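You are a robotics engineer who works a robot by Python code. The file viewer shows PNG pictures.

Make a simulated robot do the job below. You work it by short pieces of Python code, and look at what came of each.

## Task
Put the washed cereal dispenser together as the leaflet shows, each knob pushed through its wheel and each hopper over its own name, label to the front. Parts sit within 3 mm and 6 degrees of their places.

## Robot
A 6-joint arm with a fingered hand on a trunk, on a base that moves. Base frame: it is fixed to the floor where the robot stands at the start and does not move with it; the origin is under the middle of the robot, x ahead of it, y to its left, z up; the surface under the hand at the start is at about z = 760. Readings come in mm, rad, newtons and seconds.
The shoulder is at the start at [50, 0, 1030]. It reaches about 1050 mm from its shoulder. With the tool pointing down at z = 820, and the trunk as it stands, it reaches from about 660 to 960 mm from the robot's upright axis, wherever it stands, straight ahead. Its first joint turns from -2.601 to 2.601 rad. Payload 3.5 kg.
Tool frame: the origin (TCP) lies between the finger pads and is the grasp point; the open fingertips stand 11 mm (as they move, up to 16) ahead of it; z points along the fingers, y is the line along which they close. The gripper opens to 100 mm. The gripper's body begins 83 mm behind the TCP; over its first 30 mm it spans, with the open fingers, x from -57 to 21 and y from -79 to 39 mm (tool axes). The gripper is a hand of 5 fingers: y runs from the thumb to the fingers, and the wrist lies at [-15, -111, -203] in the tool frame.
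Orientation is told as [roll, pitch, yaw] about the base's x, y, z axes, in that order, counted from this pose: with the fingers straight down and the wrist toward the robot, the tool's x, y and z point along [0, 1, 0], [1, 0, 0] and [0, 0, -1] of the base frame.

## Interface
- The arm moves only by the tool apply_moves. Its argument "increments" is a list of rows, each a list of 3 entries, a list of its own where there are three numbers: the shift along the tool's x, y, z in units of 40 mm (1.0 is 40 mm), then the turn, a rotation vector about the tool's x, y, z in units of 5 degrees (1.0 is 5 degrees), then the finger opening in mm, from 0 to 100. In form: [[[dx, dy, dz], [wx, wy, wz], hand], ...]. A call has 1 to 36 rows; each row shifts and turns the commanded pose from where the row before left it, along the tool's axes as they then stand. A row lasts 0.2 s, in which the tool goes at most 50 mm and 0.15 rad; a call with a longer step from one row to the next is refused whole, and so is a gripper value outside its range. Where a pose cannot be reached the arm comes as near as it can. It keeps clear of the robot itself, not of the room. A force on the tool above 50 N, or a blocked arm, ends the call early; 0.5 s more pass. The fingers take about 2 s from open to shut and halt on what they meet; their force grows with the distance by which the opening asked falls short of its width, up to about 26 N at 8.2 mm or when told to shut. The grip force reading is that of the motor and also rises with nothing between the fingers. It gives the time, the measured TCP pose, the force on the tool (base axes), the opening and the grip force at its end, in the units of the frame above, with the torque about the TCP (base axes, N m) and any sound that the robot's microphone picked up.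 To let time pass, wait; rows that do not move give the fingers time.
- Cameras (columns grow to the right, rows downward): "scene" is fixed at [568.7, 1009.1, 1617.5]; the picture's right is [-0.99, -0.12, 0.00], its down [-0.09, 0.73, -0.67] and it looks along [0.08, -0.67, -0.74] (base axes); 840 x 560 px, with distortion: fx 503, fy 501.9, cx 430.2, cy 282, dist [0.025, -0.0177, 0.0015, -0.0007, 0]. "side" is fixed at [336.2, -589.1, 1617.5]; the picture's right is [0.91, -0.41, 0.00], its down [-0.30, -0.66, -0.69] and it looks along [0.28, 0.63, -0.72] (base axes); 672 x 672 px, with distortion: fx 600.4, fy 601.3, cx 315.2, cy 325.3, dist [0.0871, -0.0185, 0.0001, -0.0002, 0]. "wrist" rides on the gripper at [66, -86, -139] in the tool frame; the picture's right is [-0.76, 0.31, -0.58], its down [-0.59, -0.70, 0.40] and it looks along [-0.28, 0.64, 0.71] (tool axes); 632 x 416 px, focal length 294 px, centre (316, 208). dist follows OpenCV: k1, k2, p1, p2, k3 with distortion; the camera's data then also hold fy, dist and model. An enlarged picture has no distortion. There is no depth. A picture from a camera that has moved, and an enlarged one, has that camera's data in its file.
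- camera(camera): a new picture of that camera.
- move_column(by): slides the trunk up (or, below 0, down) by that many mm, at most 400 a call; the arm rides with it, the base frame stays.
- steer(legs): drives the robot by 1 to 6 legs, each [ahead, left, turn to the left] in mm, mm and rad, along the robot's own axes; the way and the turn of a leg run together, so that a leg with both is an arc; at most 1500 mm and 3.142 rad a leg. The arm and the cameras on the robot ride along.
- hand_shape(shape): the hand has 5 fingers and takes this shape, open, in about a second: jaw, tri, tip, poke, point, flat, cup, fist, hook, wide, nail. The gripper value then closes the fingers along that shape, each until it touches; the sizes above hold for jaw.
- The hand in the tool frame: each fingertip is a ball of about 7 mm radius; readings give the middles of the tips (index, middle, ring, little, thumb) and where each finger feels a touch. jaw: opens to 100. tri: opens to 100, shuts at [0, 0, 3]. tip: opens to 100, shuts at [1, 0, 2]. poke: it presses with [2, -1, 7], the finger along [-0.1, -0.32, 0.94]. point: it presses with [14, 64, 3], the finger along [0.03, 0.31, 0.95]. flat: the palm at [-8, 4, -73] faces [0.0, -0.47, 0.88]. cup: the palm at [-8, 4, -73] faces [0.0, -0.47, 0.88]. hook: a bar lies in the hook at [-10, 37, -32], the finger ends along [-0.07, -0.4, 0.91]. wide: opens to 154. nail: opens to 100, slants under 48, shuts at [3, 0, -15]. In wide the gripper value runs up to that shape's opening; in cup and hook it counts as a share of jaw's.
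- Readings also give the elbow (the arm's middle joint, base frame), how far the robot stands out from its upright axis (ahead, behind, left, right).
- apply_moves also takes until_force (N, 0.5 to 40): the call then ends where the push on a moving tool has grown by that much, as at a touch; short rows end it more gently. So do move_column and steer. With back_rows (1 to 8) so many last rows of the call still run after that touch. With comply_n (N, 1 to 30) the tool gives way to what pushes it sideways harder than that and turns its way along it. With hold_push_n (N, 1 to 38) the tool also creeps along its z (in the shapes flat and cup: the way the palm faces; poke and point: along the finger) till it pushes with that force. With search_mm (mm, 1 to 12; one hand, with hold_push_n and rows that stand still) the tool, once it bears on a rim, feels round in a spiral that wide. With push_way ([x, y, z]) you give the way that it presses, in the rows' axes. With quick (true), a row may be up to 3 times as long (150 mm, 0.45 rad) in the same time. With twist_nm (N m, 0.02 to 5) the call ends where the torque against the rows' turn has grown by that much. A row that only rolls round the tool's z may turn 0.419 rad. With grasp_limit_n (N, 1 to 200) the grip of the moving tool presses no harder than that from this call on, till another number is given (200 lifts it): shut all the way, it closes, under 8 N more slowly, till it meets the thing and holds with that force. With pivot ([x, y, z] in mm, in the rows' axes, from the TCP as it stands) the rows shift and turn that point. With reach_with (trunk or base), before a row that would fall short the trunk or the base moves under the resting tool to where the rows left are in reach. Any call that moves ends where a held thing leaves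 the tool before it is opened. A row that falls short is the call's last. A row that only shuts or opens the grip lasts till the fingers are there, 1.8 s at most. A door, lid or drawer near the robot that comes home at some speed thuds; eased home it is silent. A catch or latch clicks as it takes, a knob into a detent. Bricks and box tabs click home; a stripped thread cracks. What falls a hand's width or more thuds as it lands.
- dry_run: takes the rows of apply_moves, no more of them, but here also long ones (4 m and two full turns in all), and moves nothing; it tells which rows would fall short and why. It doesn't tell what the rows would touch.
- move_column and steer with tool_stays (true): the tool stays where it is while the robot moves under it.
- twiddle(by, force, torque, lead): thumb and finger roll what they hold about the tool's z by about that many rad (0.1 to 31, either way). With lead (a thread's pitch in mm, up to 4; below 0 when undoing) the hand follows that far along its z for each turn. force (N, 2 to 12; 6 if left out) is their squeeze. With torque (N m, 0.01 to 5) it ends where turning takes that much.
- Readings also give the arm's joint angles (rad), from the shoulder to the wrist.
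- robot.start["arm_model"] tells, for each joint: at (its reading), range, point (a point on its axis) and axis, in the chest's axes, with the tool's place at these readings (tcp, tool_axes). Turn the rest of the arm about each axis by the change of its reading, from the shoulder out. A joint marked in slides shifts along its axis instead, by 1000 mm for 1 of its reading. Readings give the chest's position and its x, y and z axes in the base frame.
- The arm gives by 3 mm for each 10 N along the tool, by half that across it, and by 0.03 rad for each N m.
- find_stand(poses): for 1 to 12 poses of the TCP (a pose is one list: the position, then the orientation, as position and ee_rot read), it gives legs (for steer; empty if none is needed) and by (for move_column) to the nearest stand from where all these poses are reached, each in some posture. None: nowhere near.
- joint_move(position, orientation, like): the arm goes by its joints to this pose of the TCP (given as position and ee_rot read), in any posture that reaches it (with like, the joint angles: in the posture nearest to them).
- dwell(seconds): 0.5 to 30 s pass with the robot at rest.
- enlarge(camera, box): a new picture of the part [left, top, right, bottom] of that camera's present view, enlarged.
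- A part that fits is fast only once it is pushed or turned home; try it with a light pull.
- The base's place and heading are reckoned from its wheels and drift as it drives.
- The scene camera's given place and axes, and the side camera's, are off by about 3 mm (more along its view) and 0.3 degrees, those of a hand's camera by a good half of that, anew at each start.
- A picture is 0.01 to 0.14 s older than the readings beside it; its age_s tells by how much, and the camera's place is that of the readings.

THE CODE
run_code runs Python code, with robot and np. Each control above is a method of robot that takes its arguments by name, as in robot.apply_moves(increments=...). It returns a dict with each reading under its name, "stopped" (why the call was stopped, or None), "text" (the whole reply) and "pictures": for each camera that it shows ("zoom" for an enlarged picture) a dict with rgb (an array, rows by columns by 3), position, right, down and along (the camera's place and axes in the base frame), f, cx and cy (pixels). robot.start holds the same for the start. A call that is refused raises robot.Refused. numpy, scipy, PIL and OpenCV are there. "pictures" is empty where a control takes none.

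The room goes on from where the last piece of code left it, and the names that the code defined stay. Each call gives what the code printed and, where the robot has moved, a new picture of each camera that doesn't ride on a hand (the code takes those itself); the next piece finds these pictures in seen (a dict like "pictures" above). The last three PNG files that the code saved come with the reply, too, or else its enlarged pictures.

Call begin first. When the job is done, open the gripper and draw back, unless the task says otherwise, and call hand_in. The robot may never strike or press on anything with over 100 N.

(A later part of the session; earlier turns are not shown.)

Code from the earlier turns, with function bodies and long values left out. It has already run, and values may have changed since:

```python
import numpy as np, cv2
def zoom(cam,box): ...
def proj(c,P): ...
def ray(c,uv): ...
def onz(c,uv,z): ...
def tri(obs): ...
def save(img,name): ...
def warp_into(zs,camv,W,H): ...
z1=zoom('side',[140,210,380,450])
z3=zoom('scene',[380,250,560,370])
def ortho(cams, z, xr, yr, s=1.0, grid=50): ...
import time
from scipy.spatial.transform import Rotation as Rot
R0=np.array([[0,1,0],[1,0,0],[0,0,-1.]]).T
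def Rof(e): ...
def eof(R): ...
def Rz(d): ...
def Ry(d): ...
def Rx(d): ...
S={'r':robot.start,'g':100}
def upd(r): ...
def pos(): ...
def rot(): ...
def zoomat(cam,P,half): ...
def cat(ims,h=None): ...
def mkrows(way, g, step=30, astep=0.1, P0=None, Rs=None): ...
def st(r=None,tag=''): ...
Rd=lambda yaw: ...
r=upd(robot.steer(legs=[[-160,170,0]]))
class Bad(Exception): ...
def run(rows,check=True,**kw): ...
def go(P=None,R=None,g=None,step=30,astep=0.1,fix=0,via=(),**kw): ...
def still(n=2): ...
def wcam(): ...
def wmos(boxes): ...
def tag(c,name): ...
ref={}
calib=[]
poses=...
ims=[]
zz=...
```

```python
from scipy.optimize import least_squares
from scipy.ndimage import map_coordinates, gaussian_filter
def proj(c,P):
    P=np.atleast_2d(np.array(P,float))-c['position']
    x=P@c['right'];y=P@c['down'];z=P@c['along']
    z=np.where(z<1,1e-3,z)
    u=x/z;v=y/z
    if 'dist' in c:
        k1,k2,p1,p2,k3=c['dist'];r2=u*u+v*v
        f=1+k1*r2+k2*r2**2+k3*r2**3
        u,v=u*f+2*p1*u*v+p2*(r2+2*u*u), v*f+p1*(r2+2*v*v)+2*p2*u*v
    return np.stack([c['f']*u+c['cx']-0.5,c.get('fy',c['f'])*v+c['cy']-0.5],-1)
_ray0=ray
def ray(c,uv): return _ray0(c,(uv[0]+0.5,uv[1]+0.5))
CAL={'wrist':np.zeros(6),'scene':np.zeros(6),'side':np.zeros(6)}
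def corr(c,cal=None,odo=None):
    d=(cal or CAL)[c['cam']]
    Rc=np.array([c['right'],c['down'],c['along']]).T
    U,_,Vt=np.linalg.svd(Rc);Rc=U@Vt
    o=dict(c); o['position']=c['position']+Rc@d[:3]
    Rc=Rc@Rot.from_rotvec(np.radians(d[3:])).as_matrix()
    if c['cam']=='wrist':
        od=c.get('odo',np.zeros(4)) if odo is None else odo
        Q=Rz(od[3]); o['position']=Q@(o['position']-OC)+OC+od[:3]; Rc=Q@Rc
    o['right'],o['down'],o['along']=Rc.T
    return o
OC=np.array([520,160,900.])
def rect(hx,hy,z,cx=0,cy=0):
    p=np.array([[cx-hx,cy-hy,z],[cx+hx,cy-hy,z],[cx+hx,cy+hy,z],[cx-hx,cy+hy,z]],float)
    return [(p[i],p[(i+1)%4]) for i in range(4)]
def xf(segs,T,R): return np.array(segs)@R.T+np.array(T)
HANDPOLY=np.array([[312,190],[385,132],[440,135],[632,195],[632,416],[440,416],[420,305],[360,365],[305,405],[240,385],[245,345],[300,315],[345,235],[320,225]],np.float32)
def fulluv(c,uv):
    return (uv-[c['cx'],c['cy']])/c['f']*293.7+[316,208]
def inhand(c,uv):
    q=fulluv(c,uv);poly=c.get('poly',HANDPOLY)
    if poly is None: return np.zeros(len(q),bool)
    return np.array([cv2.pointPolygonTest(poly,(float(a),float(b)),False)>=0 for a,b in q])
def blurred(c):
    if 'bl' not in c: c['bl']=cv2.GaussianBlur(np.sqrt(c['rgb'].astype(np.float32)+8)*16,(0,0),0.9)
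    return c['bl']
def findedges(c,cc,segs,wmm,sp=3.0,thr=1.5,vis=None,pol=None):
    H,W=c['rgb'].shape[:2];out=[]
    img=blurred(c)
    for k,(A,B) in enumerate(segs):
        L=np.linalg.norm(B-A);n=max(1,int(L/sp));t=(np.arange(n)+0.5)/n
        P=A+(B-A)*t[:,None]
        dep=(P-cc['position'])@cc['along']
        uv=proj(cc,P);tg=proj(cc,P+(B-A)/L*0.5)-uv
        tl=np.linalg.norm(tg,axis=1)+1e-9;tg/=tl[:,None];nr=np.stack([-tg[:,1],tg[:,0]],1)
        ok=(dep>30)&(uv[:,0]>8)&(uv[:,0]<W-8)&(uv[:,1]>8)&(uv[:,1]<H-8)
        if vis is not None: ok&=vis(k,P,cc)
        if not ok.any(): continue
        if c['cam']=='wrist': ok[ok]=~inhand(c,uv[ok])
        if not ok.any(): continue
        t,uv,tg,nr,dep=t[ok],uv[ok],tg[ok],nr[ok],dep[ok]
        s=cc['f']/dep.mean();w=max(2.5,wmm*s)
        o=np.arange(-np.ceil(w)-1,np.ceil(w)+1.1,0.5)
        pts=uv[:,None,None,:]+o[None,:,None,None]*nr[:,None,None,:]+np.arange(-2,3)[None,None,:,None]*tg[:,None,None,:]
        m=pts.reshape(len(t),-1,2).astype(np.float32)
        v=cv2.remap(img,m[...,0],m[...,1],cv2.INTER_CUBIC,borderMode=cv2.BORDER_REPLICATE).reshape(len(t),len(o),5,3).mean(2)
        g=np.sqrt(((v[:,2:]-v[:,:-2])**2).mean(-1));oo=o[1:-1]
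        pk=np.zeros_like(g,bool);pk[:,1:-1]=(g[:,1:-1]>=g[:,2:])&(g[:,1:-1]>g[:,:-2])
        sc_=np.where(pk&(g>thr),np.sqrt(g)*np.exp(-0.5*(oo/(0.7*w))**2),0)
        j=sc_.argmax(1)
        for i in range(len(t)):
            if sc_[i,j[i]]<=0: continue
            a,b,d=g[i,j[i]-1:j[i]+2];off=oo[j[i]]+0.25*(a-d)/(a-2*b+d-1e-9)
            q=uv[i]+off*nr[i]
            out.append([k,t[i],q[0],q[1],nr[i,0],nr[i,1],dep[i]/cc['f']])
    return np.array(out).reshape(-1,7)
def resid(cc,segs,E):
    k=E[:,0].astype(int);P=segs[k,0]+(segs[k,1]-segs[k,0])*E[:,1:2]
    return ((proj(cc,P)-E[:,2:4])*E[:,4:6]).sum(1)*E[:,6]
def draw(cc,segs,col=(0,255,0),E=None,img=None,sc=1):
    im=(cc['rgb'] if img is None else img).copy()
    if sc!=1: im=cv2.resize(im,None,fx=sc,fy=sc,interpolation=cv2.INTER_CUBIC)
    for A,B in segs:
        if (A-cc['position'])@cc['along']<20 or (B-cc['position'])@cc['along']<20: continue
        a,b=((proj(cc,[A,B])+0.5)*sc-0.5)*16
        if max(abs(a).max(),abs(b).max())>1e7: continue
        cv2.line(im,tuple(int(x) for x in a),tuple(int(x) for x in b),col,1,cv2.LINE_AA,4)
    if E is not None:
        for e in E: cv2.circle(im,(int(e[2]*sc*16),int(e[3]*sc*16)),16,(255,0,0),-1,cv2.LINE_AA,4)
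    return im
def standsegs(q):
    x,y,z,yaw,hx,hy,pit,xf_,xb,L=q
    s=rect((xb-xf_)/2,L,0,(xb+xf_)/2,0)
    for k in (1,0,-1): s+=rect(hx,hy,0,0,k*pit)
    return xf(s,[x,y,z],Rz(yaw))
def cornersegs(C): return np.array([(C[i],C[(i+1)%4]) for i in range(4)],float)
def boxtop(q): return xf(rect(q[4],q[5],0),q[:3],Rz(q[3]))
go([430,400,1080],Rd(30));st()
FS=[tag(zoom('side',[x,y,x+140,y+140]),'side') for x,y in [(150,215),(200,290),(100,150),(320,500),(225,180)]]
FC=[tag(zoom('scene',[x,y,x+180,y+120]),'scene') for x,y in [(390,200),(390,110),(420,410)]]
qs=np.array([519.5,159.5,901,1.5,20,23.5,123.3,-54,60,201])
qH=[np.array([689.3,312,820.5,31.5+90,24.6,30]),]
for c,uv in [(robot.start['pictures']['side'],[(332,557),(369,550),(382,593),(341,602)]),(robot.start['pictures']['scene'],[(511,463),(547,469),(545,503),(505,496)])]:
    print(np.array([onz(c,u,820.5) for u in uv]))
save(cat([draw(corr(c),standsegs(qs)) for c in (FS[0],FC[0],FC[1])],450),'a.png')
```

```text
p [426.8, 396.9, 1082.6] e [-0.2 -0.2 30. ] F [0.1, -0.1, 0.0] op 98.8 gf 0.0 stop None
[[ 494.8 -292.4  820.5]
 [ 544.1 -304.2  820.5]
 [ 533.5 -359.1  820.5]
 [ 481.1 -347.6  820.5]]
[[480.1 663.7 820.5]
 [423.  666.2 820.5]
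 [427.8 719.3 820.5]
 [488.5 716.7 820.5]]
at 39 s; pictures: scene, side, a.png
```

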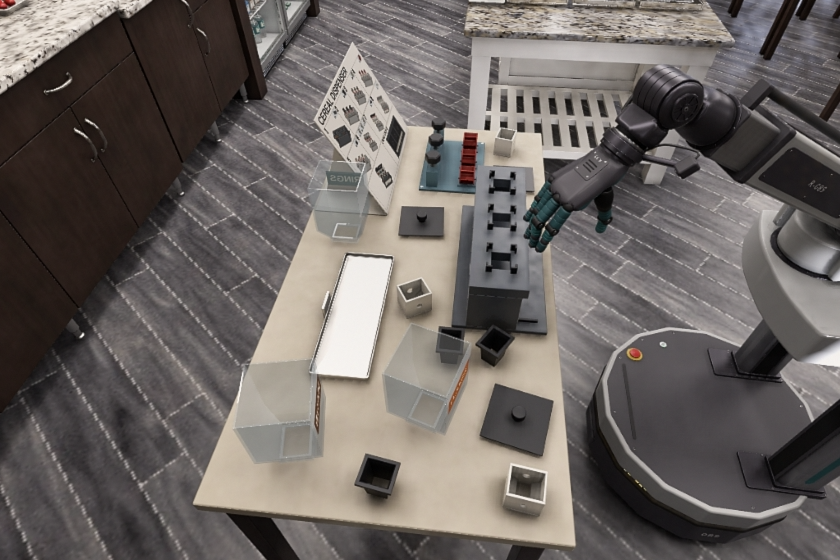

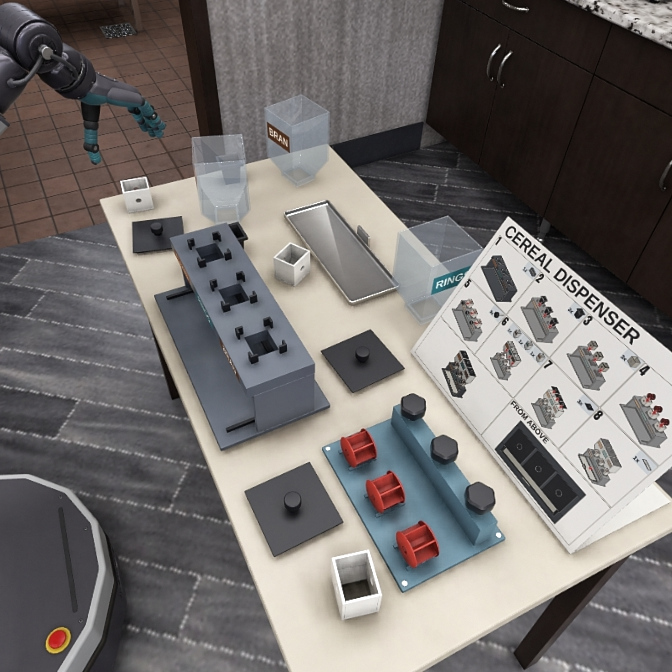

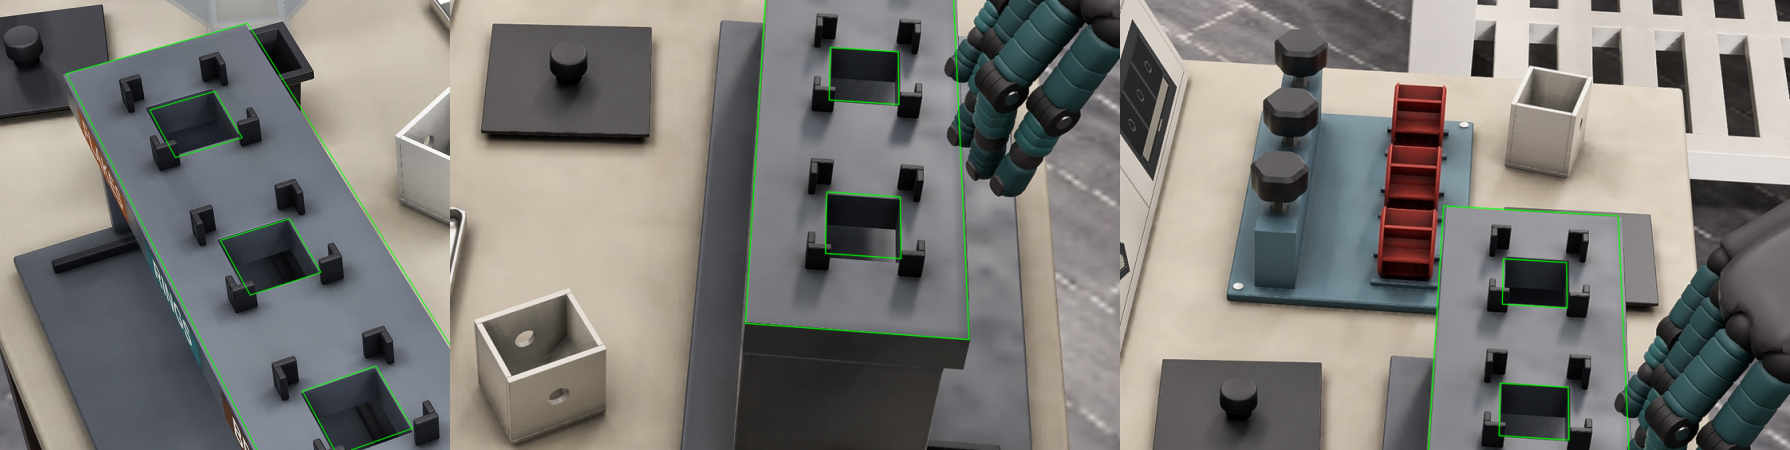

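```python
def fit(x0,sig,build,views,wins=(4,2.5,1.5,1),sp=3.0,verbose=True,vis=None,thr=1.5):
    # build(x)->(segs, camfn); sig: prior sigmas
    x=np.array(x0,float);x0=x.copy();sig=np.array(sig,float)
    for w in wins:
        segs,cf=build(x)
        Es=[findedges(c,cf(c),segs,w,sp,thr,vis) for c in views]
        def f(x):
            segs,cf=build(x)
            r=np.concatenate([resid(cf(c),segs,E) for c,E in zip(views,Es) if len(E)])
            s=w*0.25
            r=np.sign(r)*s*np.sqrt(np.log1p((r/s)**2))
            return np.concatenate([r/0.8,(x-x0)/sig])
        x=least_squares(f,x,x_scale=np.minimum(sig,1),diff_step=None,max_nfev=15).x
    segs,cf=build(x)
    rs=[resid(cf(c),segs,E) for c,E in zip(views,Es)]
    if verbose: print('n,med',[(len(r),round(float(np.median(abs(r))),2)) for r in rs if len(r)>5])
    return x,Es
def hsegs(q,d=(24.6,30,3)):
    return np.concatenate([xf(rect(d[0],d[1],0),q[:3],Rz(q[3])),xf(rect(d[0]-d[2],d[1]-d[2],0),q[:3],Rz(q[3]))])
def build(x):
    cal={'wrist':x[14:20]}
    return np.concatenate([standsegs(x[:10]),hsegs(x[10:14])[:4]]),lambda c:corr(c,cal)
WV=[z for f,zz in calib for z in zz]
t=time.time()
x0=np.r_[qs,[691,310,820.5,121.5],np.zeros(6)]
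xw,Es=fit(x0,[10]*14+[2,2,2,.2,.2,.2],build,WV)
np.set_printoptions(precision=2);print(xw[:10],xw[10:14],xw[14:],time.time()-t)
segs,cf=build(xw)
save(np.vstack([cat([draw(cf(WV[i]),segs,E=Es[i]) for i in ii],400) for ii in ((2,3,7),(9,10,24))]),'a.png')
```

```text
n,med [(59, 0.07), (116, 0.7), (23, 0.21), (34, 0.3), (44, 0.34), (95, 0.34), (22, 0.59), (101, 0.18), (112, 0.44), (23, 0.11), (55, 0.12), (33, 0.76), (109, 0.16), (109, 0.07), (138, 0.08), (45, 0.07), (27, 0.47), (29, 0.75), (41, 0.74), (65, 0.05), (64, 0.03), (81, 0.1), (49, 0.22), (16, 0.02), (93, 0.43), (19, 0.06), (83, 0.09), (10, 0.34), (30, 0.11), (56, 0.19), (36, 0.02), (221, 0.06), (77, 0.08), (14, 0.21), (85, 0.35), (95, 0.05), (68, 0.16), (130, 0.17), (12, 0.1), (27, 0.19)]
[521.22 158.19 899.96   1.78  20.04  24.06 124.77 -54.48  59.43 199.05] [689.67 311.16 820.57 122.48] [ 0.64 -1.6  -0.97 -0.15 -0.25 -0.21] 21.92288565635681
at 39 s; pictures: a.png
```

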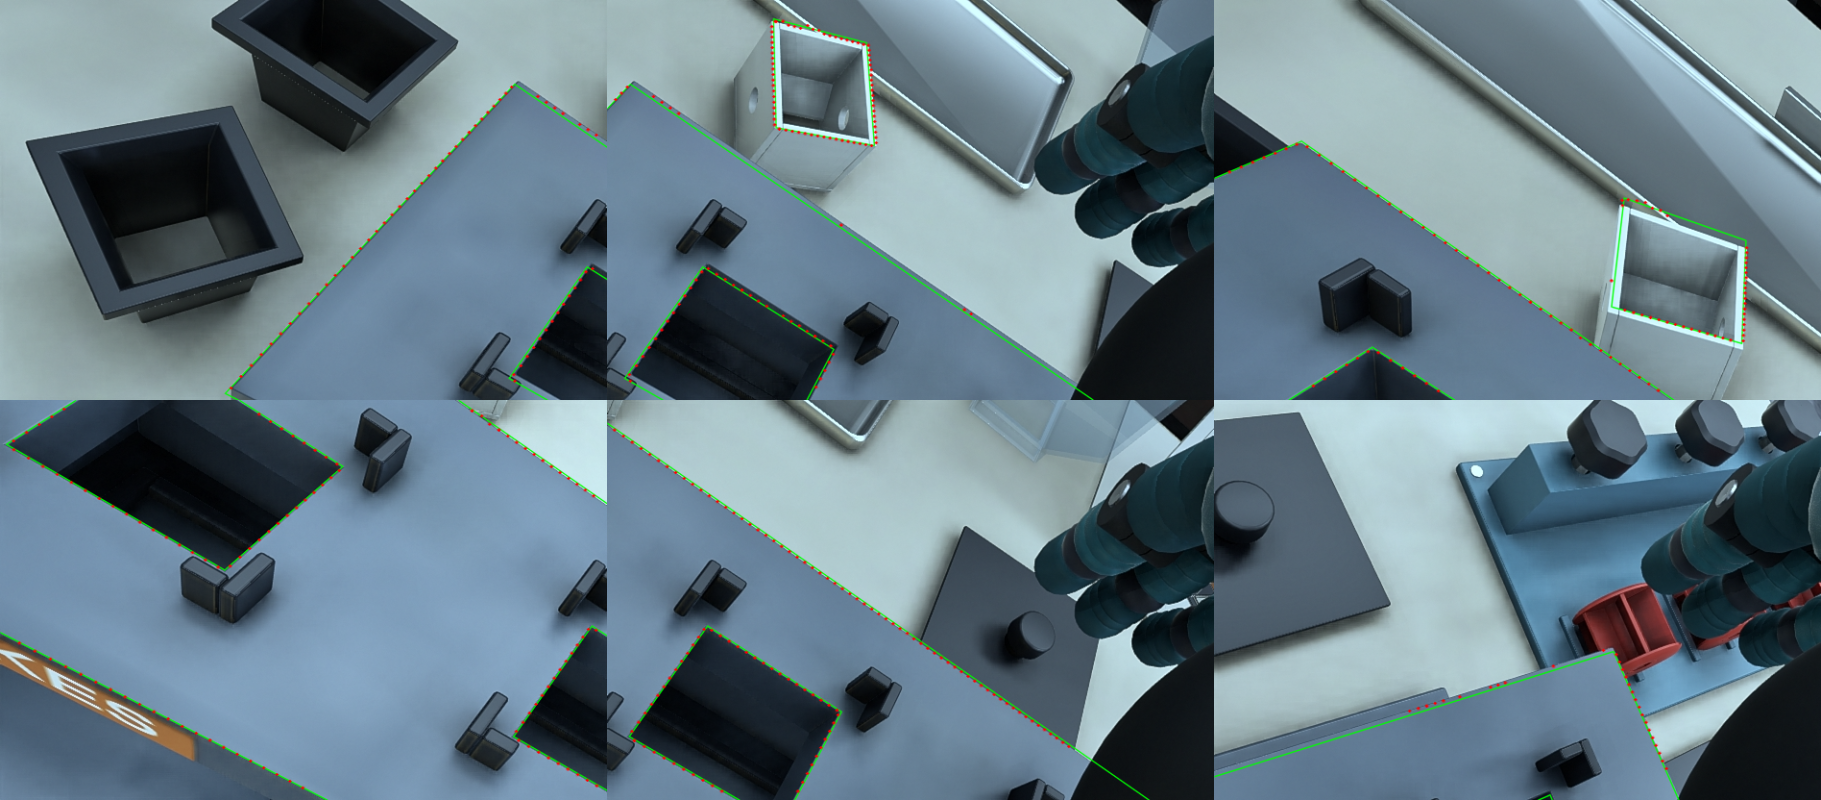

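```python
for i,(f,zz) in enumerate(calib):
    for z in zz: z['vid']=i
print([np.abs(np.array([z['position'] for z in zz])-f['position']).max() for f,zz in calib])
NV=len(calib)
def build(x):
    pv=x[20:].reshape(-1,6)
    cache={}
    def cf(c):
        if c['vid'] not in cache: cache[c['vid']]=corr(c,{'wrist':x[14:20]+pv[c['vid']]})
        o=dict(c);k=cache[c['vid']]
        for a in ('position','right','down','along'): o[a]=k[a]
        return o
    return np.concatenate([standsegs(x[:10]),hsegs(x[10:14])[:4]]),cf
t=time.time()
x0=np.r_[xw[:14],np.zeros(6),np.zeros(6*NV)]
xw2,Es=fit(x0,[10]*14+[2,2,2,.2,.2,.2]+[.8,.8,.8,.15,.15,.15]*NV,build,WV,wins=(4,2.5,1.5,0.8),sp=4)
print(xw2[:10],xw2[10:14],xw2[14:20],time.time()-t);print(xw2[20:].reshape(-1,6))
```

```text
[np.float64(0.0), np.float64(0.0), np.float64(0.0), np.float64(0.0), np.float64(0.0), np.float64(0.0), np.float64(0.0), np.float64(0.0)]
n,med [(52, 0.08), (126, 0.07), (25, 0.02), (38, 0.04), (54, 0.1), (93, 0.14), (20, 0.6), (77, 0.03), (85, 0.03), (17, 0.01), (44, 0.02), (24, 0.03), (103, 0.09), (84, 0.03), (106, 0.06), (35, 0.09), (12, 0.05), (50, 0.12), (46, 0.03), (36, 0.04), (56, 0.1), (49, 0.03), (60, 0.07), (37, 0.04), (13, 0.04), (72, 0.1), (15, 0.01), (64, 0.02), (9, 0.01), (24, 0.12), (42, 0.07), (27, 0.02), (184, 0.05), (59, 0.05), (11, 0.03), (65, 0.06), (88, 0.08), (52, 0.05), (101, 0.03), (9, 0.08), (22, 0.07)]
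[522.17 157.38 897.18   1.66  20.27  24.28 125.78 -55.11  60.24 201.2 ] [696.82 314.42 811.98 122.4 ] [-0.73 -0.29 -1.73  0.04  0.04 -0.02] 36.607672929763794
[[-0.97  0.36 -0.52 -0.07 -0.07  0.03]
 [ 0.36  0.17 -0.23  0.    0.14 -0.03]
 [ 0.29  0.61  0.57 -0.13  0.06 -0.05]
 [ 0.1   0.19  0.31 -0.03  0.03  0.02]
 [ 0.11 -0.78 -0.3   0.14 -0.06  0.07]
 [ 0.12 -0.72  0.42  0.16 -0.09  0.06]
 [-0.15  0.62 -0.03 -0.1   0.01 -0.1 ]
 [ 0.03 -0.5  -0.5   0.05  0.   -0.01]]
at 39 s; pictures: none, as the robot has not moved
```

```python
def build(x):
    pv=x[40:].reshape(-1,6)
    cache={}
    def cf(c):
        key=c.get('vid',c['cam'])
        if key not in cache:
            cache[key]=corr(c,{'wrist':x[14:20]+pv[c['vid']]}) if c['cam']=='wrist' else corr(c,{'scene':x[20:26],'side':x[26:32]})
        o=dict(c);k=cache[key]
        for a in ('position','right','down','along'): o[a]=k[a]
        return o
    return np.concatenate([standsegs(x[:10]),hsegs(x[10:14])[:4],hsegs(x[32:36])[:4],hsegs(x[36:40])[:4]]),cf
t=time.time()
x0=np.r_[520.5,158.5,900,1.66,20.1,24.1,125,-54.7,59.8,200,[690,311.5,820.3,122.4],np.zeros(18),[454,691.5,820.3,-93],[513,-326,820.3,-12.5],np.zeros(6*NV)]
sig=[10]*6+[0.05,10,10,0.1]+[10]*4+[1.5,1.5,1.5,.15,.15,.15]+[3,3,4,.3,.3,.3]*2+[10]*8+[.6,.6,.6,.12,.12,.12]*NV
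xw3,Es=fit(x0,sig,build,WV+FS+FC,wins=(4,2.5,1.5,1),sp=4)
print(xw3[:10],xw3[10:14],xw3[14:32].reshape(3,6),xw3[32:40],time.time()-t);print(xw3[40:].reshape(-1,6))
segs,cf=build(xw3);V=WV+FS+FC;n=len(WV)
save(np.vstack([cv2.resize(cat([draw(cf(V[n+i]),segs,E=Es[n+i]) for i in ii],450),(1800,h)) for ii,h in (((0,2,3,4),450),((5,6,7),400))]),'a.png')
```

```text
n,med [(50, 0.07), (123, 0.05), (25, 0.03), (37, 0.03), (55, 0.09), (87, 0.08), (17, 1.25), (79, 0.03), (84, 0.02), (18, 0.03), (44, 0.02), (23, 0.02), (96, 0.06), (83, 0.04), (105, 0.07), (34, 0.04), (40, 1.05), (12, 0.03), (49, 0.12), (47, 0.09), (35, 0.07), (57, 0.12), (49, 0.04), (59, 0.09), (37, 0.06), (39, 0.14), (13, 0.03), (71, 0.06), (14, 0.01), (63, 0.02), (8, 0.02), (22, 0.12), (42, 0.06), (27, 0.03), (177, 0.04), (59, 0.03), (11, 0.04), (64, 0.05), (85, 0.08), (52, 0.05), (101, 0.03), (9, 0.08), (20, 0.06), (325, 0.05), (191, 0.04), (188, 0.06), (49, 0.13), (146, 0.05), (290, 0.08), (278, 0.11), (54, 0.12)]
[521.79 157.45 898.21   1.56  20.15  24.1  125.02 -54.79  59.89 199.99] [694.71 312.74 815.73 122.33] [[-0.89 -0.08 -1.06  0.02  0.1   0.03]
 [ 0.07 -2.41  1.29 -0.17 -0.12 -0.32]
 [ 2.37 -1.15 -0.88 -0.2   0.11 -0.02]] [ 454.69  690.94  815.41  -96.2   517.35 -329.9   817.49  -11.7 ] 64.61358094215393
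[[-0.65  0.57 -0.35 -0.06 -0.04  0.06]
 [ 0.4  -0.09 -0.38 -0.01  0.1  -0.02]
 [ 0.05  0.45  0.47 -0.06 -0.03 -0.03]
 [ 0.05  0.42  0.02 -0.08  0.02 -0.  ]
 [ 0.17 -0.78 -0.    0.12  0.03  0.03]
 [-0.01 -0.57  0.4   0.09  0.02  0.05]
 [-0.2   0.49  0.14 -0.05  0.   -0.09]
 [ 0.03 -0.49 -0.46  0.06 -0.03  0.02]]
at 39 s; pictures: a.png
```

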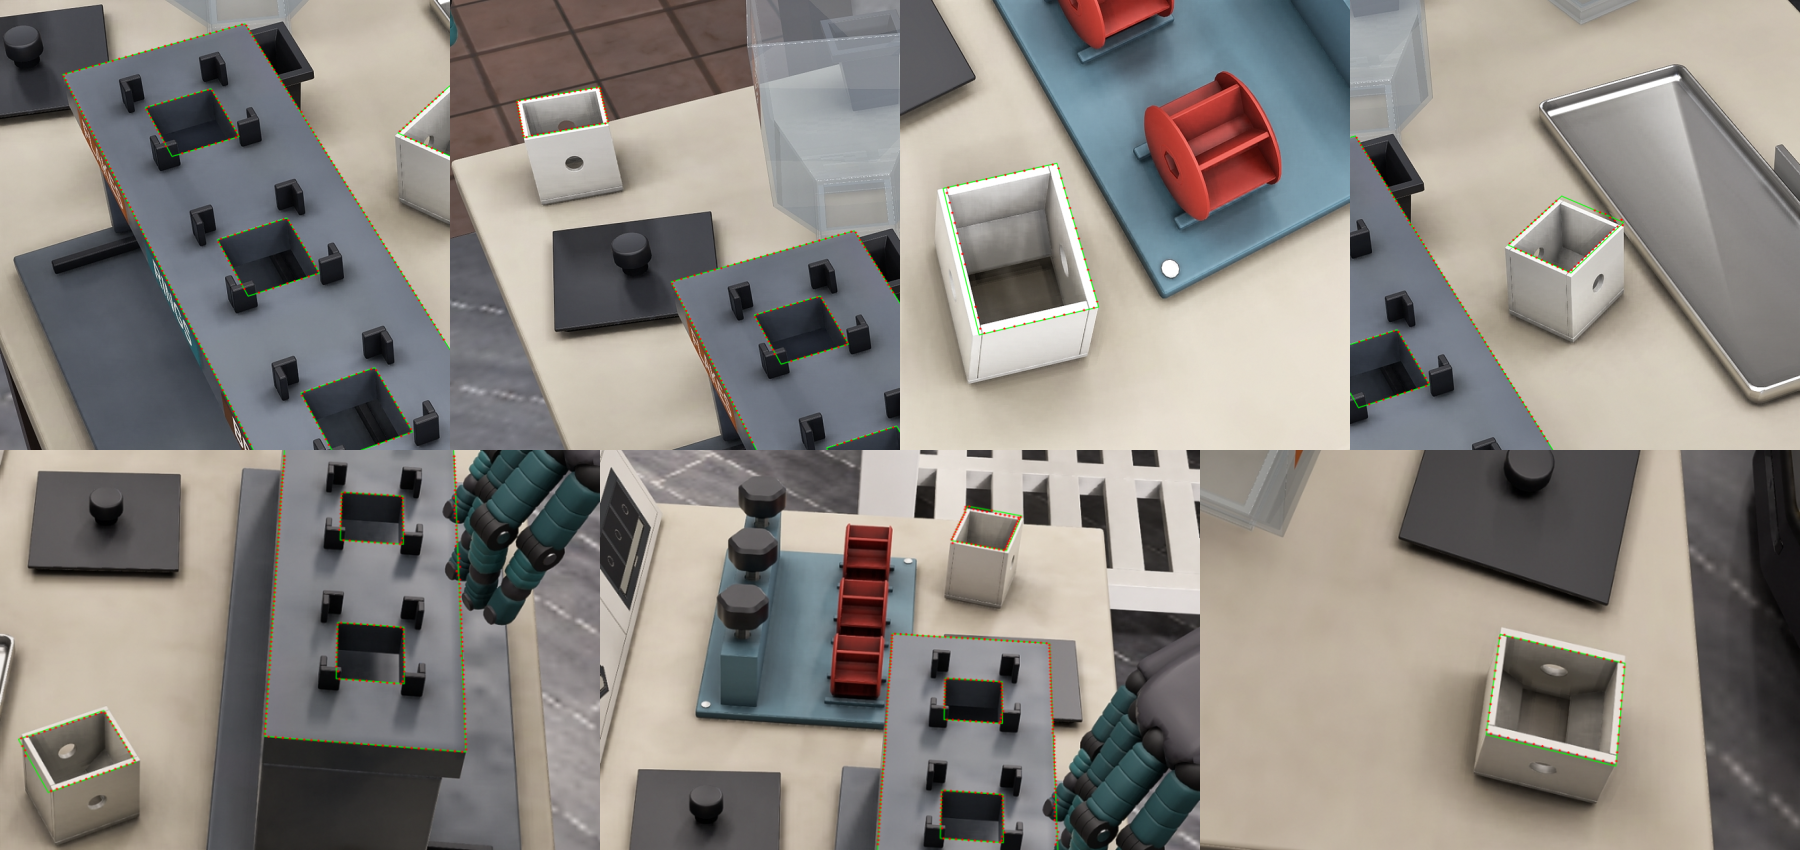

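```python
CAL['wrist']=xw3[14:20];CAL['scene']=xw3[20:26];CAL['side']=xw3[26:32]
k=672/450;k2=840/600
def P_(c,uv): return (corr(c),uv)
H2=[tri([P_(FS[2],((a-450)*k,b*k)),P_(FC[2],((c-1200)*k2,(d-450)*k2))])for (a,b),(c,d) in [((517,101),(1615,765)),((602,87),(1484,735)),((609,124),(1502,628)),((524,140),(1627,657))]]
H3=[tri([P_(FS[3],((a-900)*k,b*k)),P_(FC[1],((c-600)*k2,(d-450)*k2))])for (a,b),(c,d) in [((938,189),(1012,551)),((1057,163),(949,540)),((1098,306),(967,508)),((972,337),(1023,518))]]
H1=[tri([P_(FS[4],((a-1350)*k,b*k)),P_(FC[0],((c)*k2,(d-450)*k2))])for (a,b),(c,d) in [((1506,248),(139,761)),((1560,198),(52,791)),((1623,223),(21,738)),((1570,274),(106,709))]]
def frompts(C):
    C=np.array([c[0] if isinstance(c,tuple) else c for c in C]);m=C.mean(0)
    a=(C[1]-C[0]+C[2]-C[3])/2;b=(C[3]-C[0]+C[2]-C[1])/2
    if np.linalg.norm(a)>np.linalg.norm(b): a,b=b,a
    print('dims',np.linalg.norm(a),np.linalg.norm(b),m,np.degrees(np.arctan2(a[1],a[0])))
    return np.r_[m,np.degrees(np.arctan2(a[1],a[0]))]
print([h[1] for h in H1+H2+H3])
qh=[frompts(h) for h in (H1,H2,H3)]
def hsegs(q,d=(24.7,30,21,27)):
    return np.concatenate([xf(rect(d[0],d[1],0),q[:3],Rz(q[3])),xf(rect(d[2],d[3],0),q[:3],Rz(q[3]))])
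def build(x):
    pv=x[44:].reshape(-1,6)
    cache={}
    def cf(c):
        key=c.get('vid',c['cam'])
        if key not in cache:
            cache[key]=corr(c,{'wrist':x[14:20]+pv[c['vid']]}) if c['cam']=='wrist' else corr(c,{'scene':x[20:26],'side':x[26:32]})
        o=dict(c);k=cache[key]
        for a in ('position','right','down','along'): o[a]=k[a]
        return o
    d=x[40:44]
    return np.concatenate([standsegs(x[:10]),hsegs(x[10:14],d),hsegs(x[32:36],d),hsegs(x[36:40],d)]),cf
def fit(x0,sig,build,views,wins=(4,2.5,1.5,1),sp=3.0,verbose=True,vis=None,thr=1.5,xp=None):
    x=np.array(x0,float);x0=x.copy() if xp is None else xp;sig=np.array(sig,float)
    for w in wins:
        segs,cf=build(x)
        Es=[findedges(c,cf(c),segs,w,sp,thr,vis) for c in views]
        if sum(len(E) for E in Es)<6: print('no edges');return x,Es
        def f(x):
            segs,cf=build(x)
            r=np.concatenate([resid(cf(c),segs,E) for c,E in zip(views,Es) if len(E)])
            s=w*0.25
            r=np.sign(r)*s*np.sqrt(np.log1p((r/s)**2))
            return np.concatenate([r/0.8,(x-x0)/sig])
        x=least_squares(f,x,x_scale=np.minimum(sig,1),max_nfev=12).x
    segs,cf=build(x)
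    rs=[resid(cf(c),segs,E) for c,E in zip(views,Es)]
    if verbose: print('n,med',[(len(r),round(float(np.median(abs(r))),2)) for r in rs if len(r)>5])
    return x,Es
x0=np.r_[xw3[:10],qh[0],xw3[14:32],qh[1],qh[2],[24.7,30,21,27],xw3[40:]]
xp=x0.copy();xp[14:32]=0;xp[44:]=0;xp[6]=125;xp[9]=200
sig=[10]*6+[0.05,10,10,0.1]+[10]*4+[1.5,1.5,1.5,.15,.15,.15]+[3,3,4,.3,.3,.3]*2+[10]*12+[.6,.6,.6,.12,.12,.12]*NV
xw4,Es=fit(x0,sig,build,WV+FS+FC,wins=(2,1.5,1),sp=4,xp=xp,verbose=False)
print(xw4[:10],xw4[10:14],xw4[14:32].reshape(3,6),xw4[32:44]);print(xw4[44:].reshape(-1,6))
segs,cf=build(xw4);V=WV+FS+FC;n=len(WV)
save(np.vstack([cv2.resize(cat([draw(cf(V[n+i]),segs) for i in ii],450),(1500,h)) for ii,h in (((2,3,4),500),((5,6,7),333))]),'a.png')
```

```text
[[0.2, 0.2], [0.0, 0.0], [0.3, 0.3], [0.0, 0.0], [0.1, 0.1], [0.5, 0.5], [0.5, 0.5], [0.4, 0.4], [1.4, 1.4], [0.8, 0.8], [0.1, 0.1], [0.4, 0.4]]
dims 49.10093777600579 60.01454098971928 [692.98 310.39 816.45] -56.55262024368821
dims 51.99937980241507 60.71976775187782 [454.79 688.65 815.67] -97.36007999303324
dims 52.621562715662634 59.31882041731729 [ 516.21 -329.54  817.07] -11.175744396276663
[521.66 157.54 898.55   1.57  20.14  24.1  125.01 -54.78  59.86 199.96] [692.22 309.82 816.26 -57.67] [[-0.84 -0.12 -1.29  0.02  0.1   0.02]
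 [-0.74 -1.27  2.99 -0.1  -0.05 -0.41]
 [ 1.9  -1.06 -0.64 -0.18  0.13 -0.06]] [ 454.25  688.12  816.16  -96.17  516.53 -328.88  816.51  -11.77   25.92   29.95   22.05   26.54]
[[-0.7   0.59 -0.42 -0.06 -0.03  0.06]
 [ 0.44 -0.14 -0.43 -0.01  0.09 -0.02]
 [ 0.19  0.49  0.57 -0.05 -0.07  0.  ]
 [ 0.1   0.45 -0.04 -0.09  0.03 -0.01]
 [ 0.05 -0.8   0.07  0.09  0.06 -0.  ]
 [-0.01 -0.61  0.33  0.1   0.02  0.06]
 [-0.25  0.56  0.19 -0.01  0.01 -0.09]
 [ 0.04 -0.57 -0.49  0.03 -0.05  0.01]]
at 39 s; pictures: a.png
```

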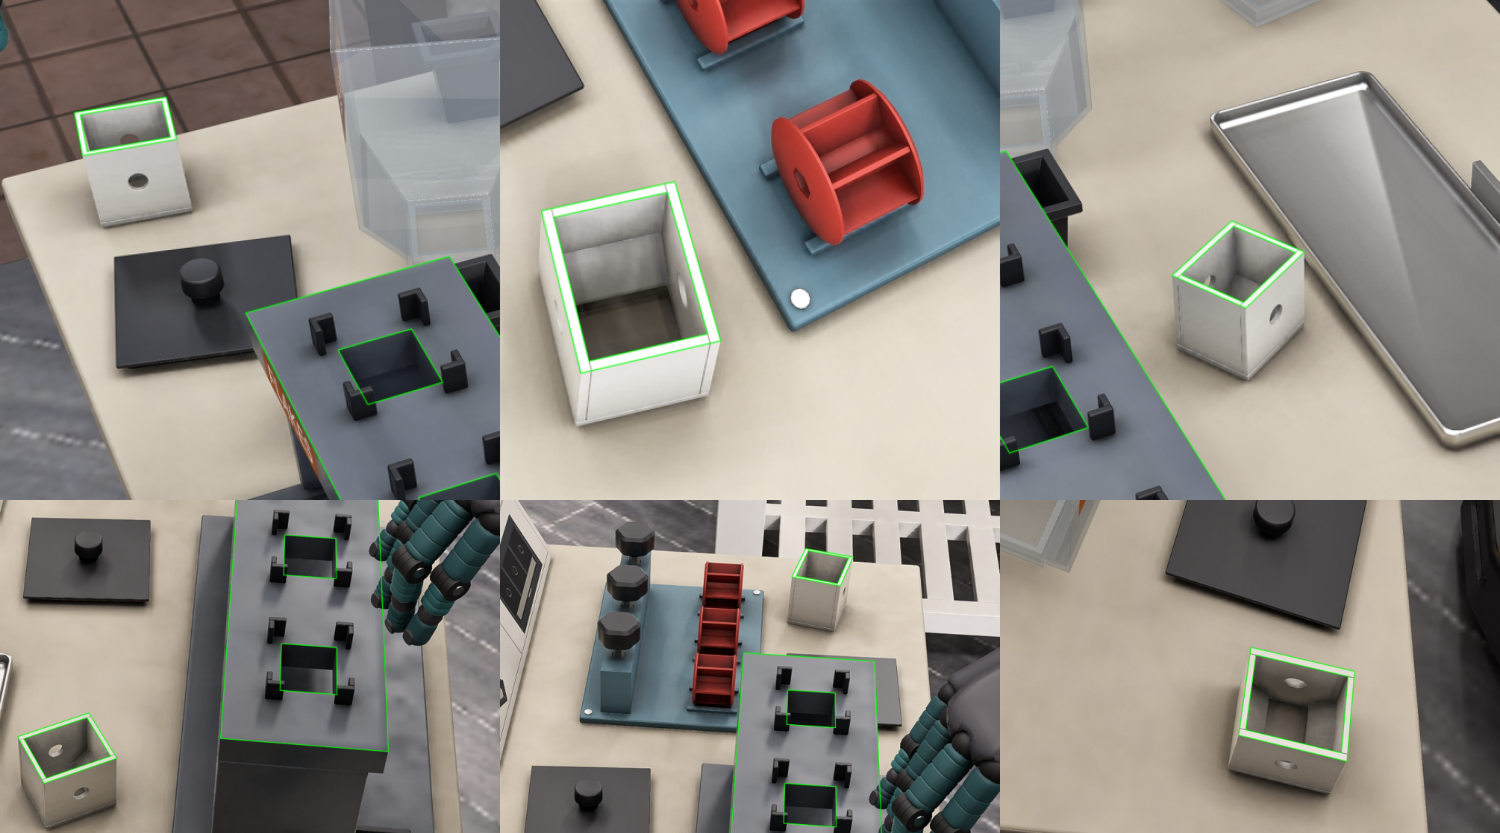

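```python
CAL['wrist']=xw4[14:20];CAL['scene']=xw4[20:26];CAL['side']=xw4[26:32]
QS=xw4[:10].copy();HD=(26,30,22,26.5)
QH=[xw4[10:14],xw4[32:36],xw4[36:40]]
RS=Rz(QS[3]);HOLE=[QS[:3]+RS@[0,k*125,0] for k in (1,0,-1)];print(HOLE)
z3['cam']='scene'
cw=corr(WV[2],{'wrist':CAL['wrist']+xw4[44:50]});k=416/400
C=[tri([(corr(z3),a),(cw,(b[0]*k,b[1]*k))]) for a,b in [((527,353),(302,261)),((629,411),(105,318)),((549,505),(26,141)),((445,437),(232,106))]]
print([c[1] for c in C]);qC=frompts(C)
def zfix(cam,P,half=30):
    return tag(zoomat(cam,P,half),cam)
a=zfix('scene',[555,425,800],45);b=zfix('scene',[695,695,800],40)
print([onz(corr(z3),u,qC[2]) for u in [(274,358),(395,367),(385,484),(259,475)]])
save(cat([draw(corr(a),hsegs(qC)),b['rgb']],500),'a.png')
```

```text
[array([518.23, 282.49, 898.55]), array([521.66, 157.54, 898.55]), array([525.1 ,  32.59, 898.55])]
[[0.1, 0.1], [0.1, 0.1], [0.0, 0.0], [0.3, 0.3]]
dims 51.35898342427571 60.36184107509723 [515.49 419.97 815.02] 148.61653911116161
[array([628.72, 399.61, 815.02]), array([577.12, 397.51, 815.02]), array([576.15, 457.52, 815.02]), array([627.7 , 459.97, 815.02])]
at 39 s; pictures: a.png
```

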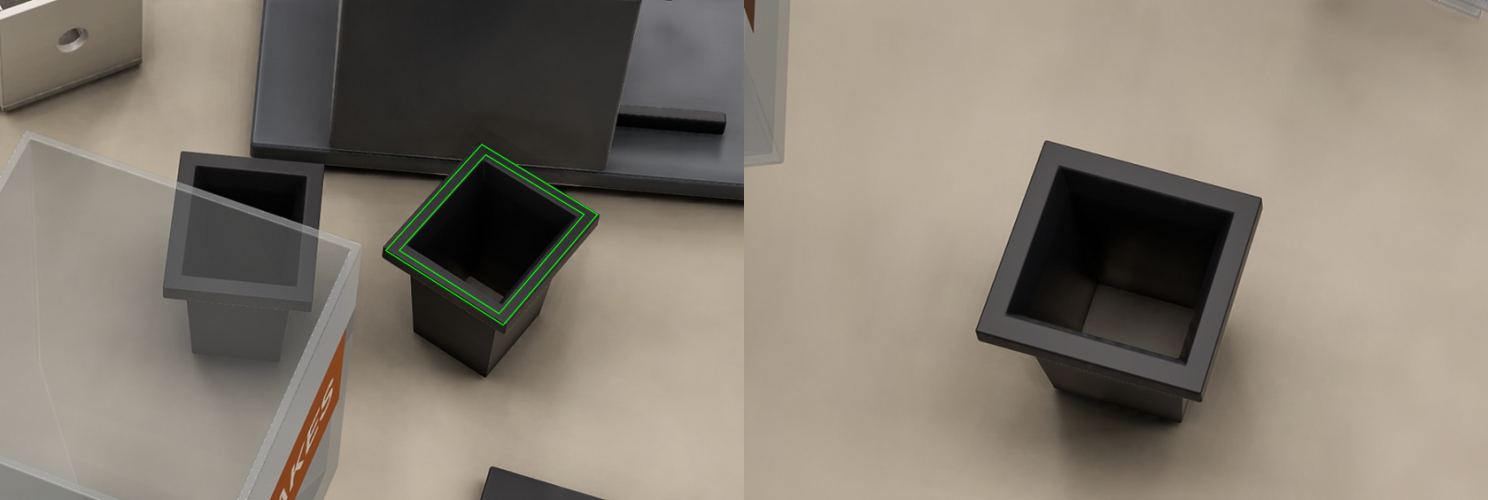

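```python
go([450,300,1050],Rd(0))
TIPS={};ims=[]
def grip(g,n=1,**kw):
    S['g']=g
    return run([[[0,0,0],[0,0,0],g]]*n,check=False,**kw)
def shape(s):
    r=upd(robot.hand_shape(shape=s));S['g']=154 if s=='wide' else 100;return r
for sh in ['jaw','tri','tip','nail']:
    shape(sh);row=[]
    for g in (70,52,40,20,5):
        r=grip(g,3);TIPS[sh,g]=np.array(r['fingertips']);print(sh,g,r['opening'],r['fingertips'])
        if g in (52,20,5): row.append(zoomat('side',pos()+[0,0,20],45)['rgb'])
    ims.append(cat(row,300));grip(100)
save(np.vstack([np.hstack(ims[:2]),np.hstack(ims[2:])]),'a.png')
```

```text
jaw 70 67.3 [[6.8, 41.1, 4.1], [-10.5, 42.0, 4.2], [-27.3, 41.9, 1.0], [-42.5, 43.0, -15.3], [-0.5, -39.8, 3.3]]
jaw 52 52.0 [[6.2, 32.4, 3.6], [-10.6, 33.2, 3.5], [-27.2, 33.6, 0.3], [-42.9, 33.9, -12.9], [0.5, -33.7, 2.7]]
jaw 40 40.8 [[5.5, 26.6, 4.2], [-11.3, 27.2, 4.0], [-26.6, 27.6, -0.1], [-42.6, 29.0, -12.1], [0.7, -27.6, 3.6]]
jaw 20 19.9 [[6.3, 16.8, 4.5], [-10.4, 16.7, 3.7], [-27.6, 16.8, 0.2], [-43.0, 18.8, -12.3], [-0.3, -18.6, 2.8]]
jaw 5 6.2 [[5.5, 10.1, 2.9], [-11.2, 9.1, 3.9], [-27.6, 10.1, 0.0], [-41.7, 11.9, -11.1], [0.5, -10.2, 4.0]]
tri 70 68.2 [[7.7, 42.5, 3.2], [-9.0, 41.4, 3.3], [-24.2, -17.2, -41.8], [-33.4, -15.8, -49.1], [-0.2, -42.9, 3.6]]
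tri 52 52.7 [[8.1, 33.9, 3.7], [-8.6, 33.3, 3.6], [-24.2, -17.2, -41.8], [-33.9, -15.8, -48.1], [-0.2, -33.6, 3.0]]
tri 40 39.1 [[8.4, 26.8, 4.1], [-9.5, 26.8, 3.9], [-24.2, -17.2, -41.8], [-32.7, -15.8, -49.2], [-0.5, -27.6, 3.0]]
tri 20 18.9 [[8.2, 17.0, 4.2], [-8.5, 17.0, 3.9], [-22.1, -16.7, -41.0], [-32.6, -15.0, -49.4], [0.7, -18.2, 3.5]]
tri 5 8.7 [[8.8, 9.8, 2.2], [-9.4, 8.7, 3.4], [-22.1, -16.7, -41.0], [-32.6, -15.0, -49.4], [0.3, -10.2, 2.2]]
tip 70 72.0 [[-0.2, 42.2, 3.0], [-8.7, -12.1, -32.1], [-23.6, -15.8, -40.3], [-33.2, -15.5, -47.9], [0.2, -42.9, 2.6]]
tip 52 52.4 [[-0.5, 33.0, 3.8], [-9.3, -11.5, -32.1], [-23.9, -17.0, -41.2], [-33.7, -15.4, -48.3], [-0.8, -33.5, 2.7]]
tip 40 38.9 [[-0.1, 26.6, 3.8], [-8.8, -12.1, -31.9], [-23.9, -17.0, -41.2], [-33.6, -15.5, -48.6], [-0.5, -28.5, 2.4]]
tip 20 19.1 [[-0.6, 16.6, 2.7], [-8.3, -11.8, -33.8], [-23.9, -17.0, -41.2], [-33.1, -14.9, -48.8], [-0.2, -17.4, 3.0]]
tip 5 4.7 [[2.2, 10.3, 2.4], [-9.0, -12.6, -32.1], [-23.9, -17.0, -41.2], [-33.1, -14.9, -48.8], [-0.1, -10.1, 3.6]]
nail 70 70.0 [[-0.1, 41.8, 1.6], [-7.4, -11.8, -31.4], [-23.5, -17.2, -41.6], [-32.4, -15.2, -49.1], [0.0, -43.6, 2.6]]
nail 52 52.6 [[1.8, 31.8, -11.2], [-8.4, -12.5, -32.8], [-24.2, -17.1, -41.0], [-33.4, -15.9, -49.4], [-0.1, -33.2, -11.9]]
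nail 40 39.6 [[2.0, 26.7, -14.0], [-9.1, -11.0, -32.0], [-24.2, -17.1, -41.0], [-33.4, -15.9, -49.4], [1.4, -26.5, -13.6]]
nail 20 20.7 [[3.2, 17.3, -14.2], [-7.7, -12.1, -32.4], [-24.2, -17.1, -41.0], [-33.4, -15.9, -49.4], [1.6, -17.5, -15.7]]
nail 5 5.9 [[4.1, 9.7, -16.0], [-7.7, -11.1, -32.3], [-24.2, -17.1, -41.0], [-33.9, -16.9, -49.6], [3.6, -10.1, -15.2]]
at 84 s; pictures: scene, side, a.png
```

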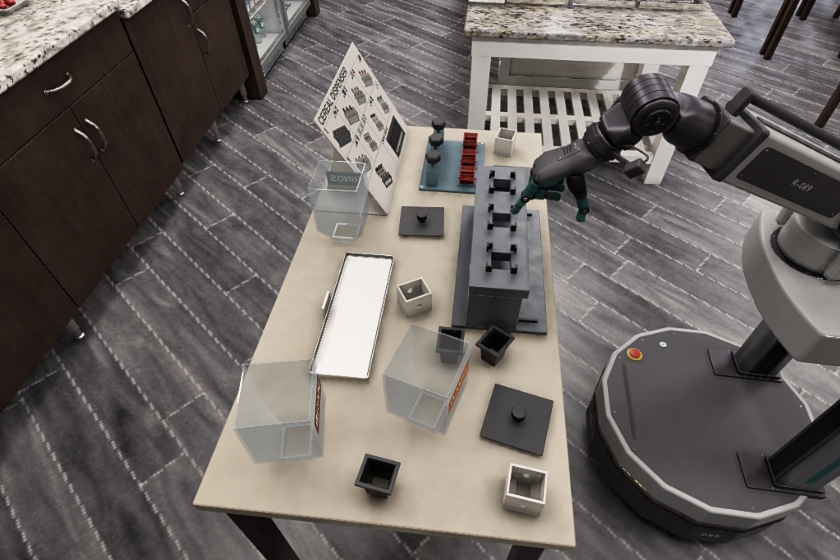

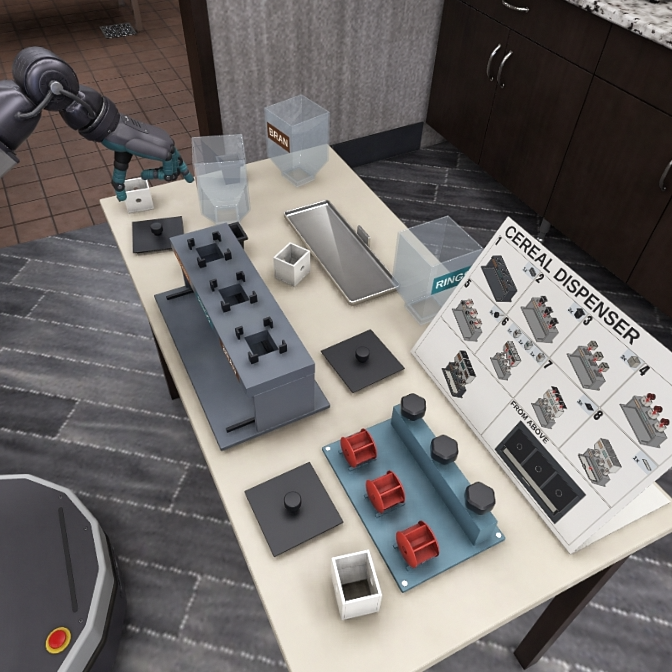

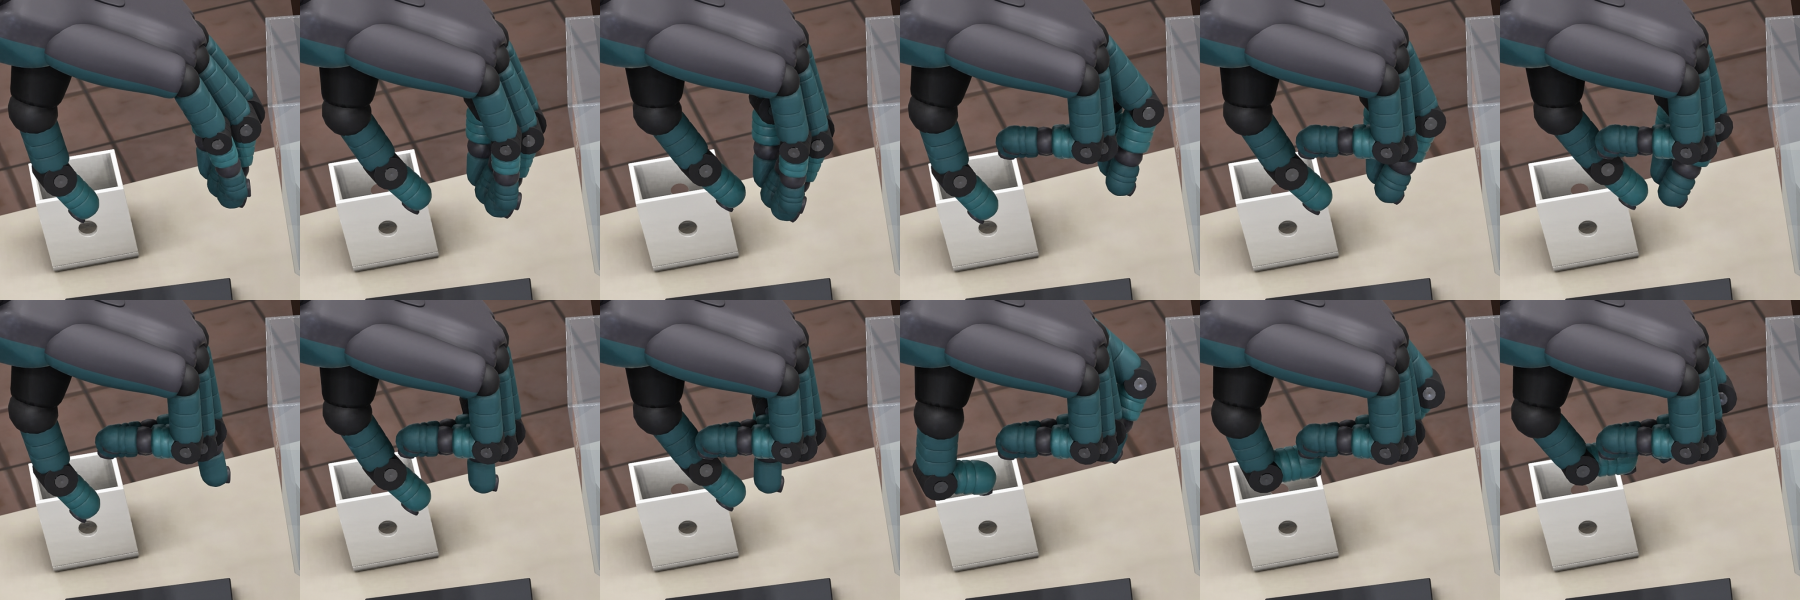

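```python
shape('tri')
hS=zfix('side',[630,555,850],55);hC=zfix('scene',[630,555,850],62)
bS=zfix('side',[853,645,850],55);bC=zfix('scene',[853,645,850],62)
save(cat([hS['rgb'],hC['rgb']],560),'a.png');save(cat([bS['rgb'],bC['rgb']],560),'b.png')
print(hS['rgb'].shape,hC['rgb'].shape)
```

```text
(672, 672, 3) (564, 840, 3)
at 85 s; pictures: scene, side, a.png, b.png
```

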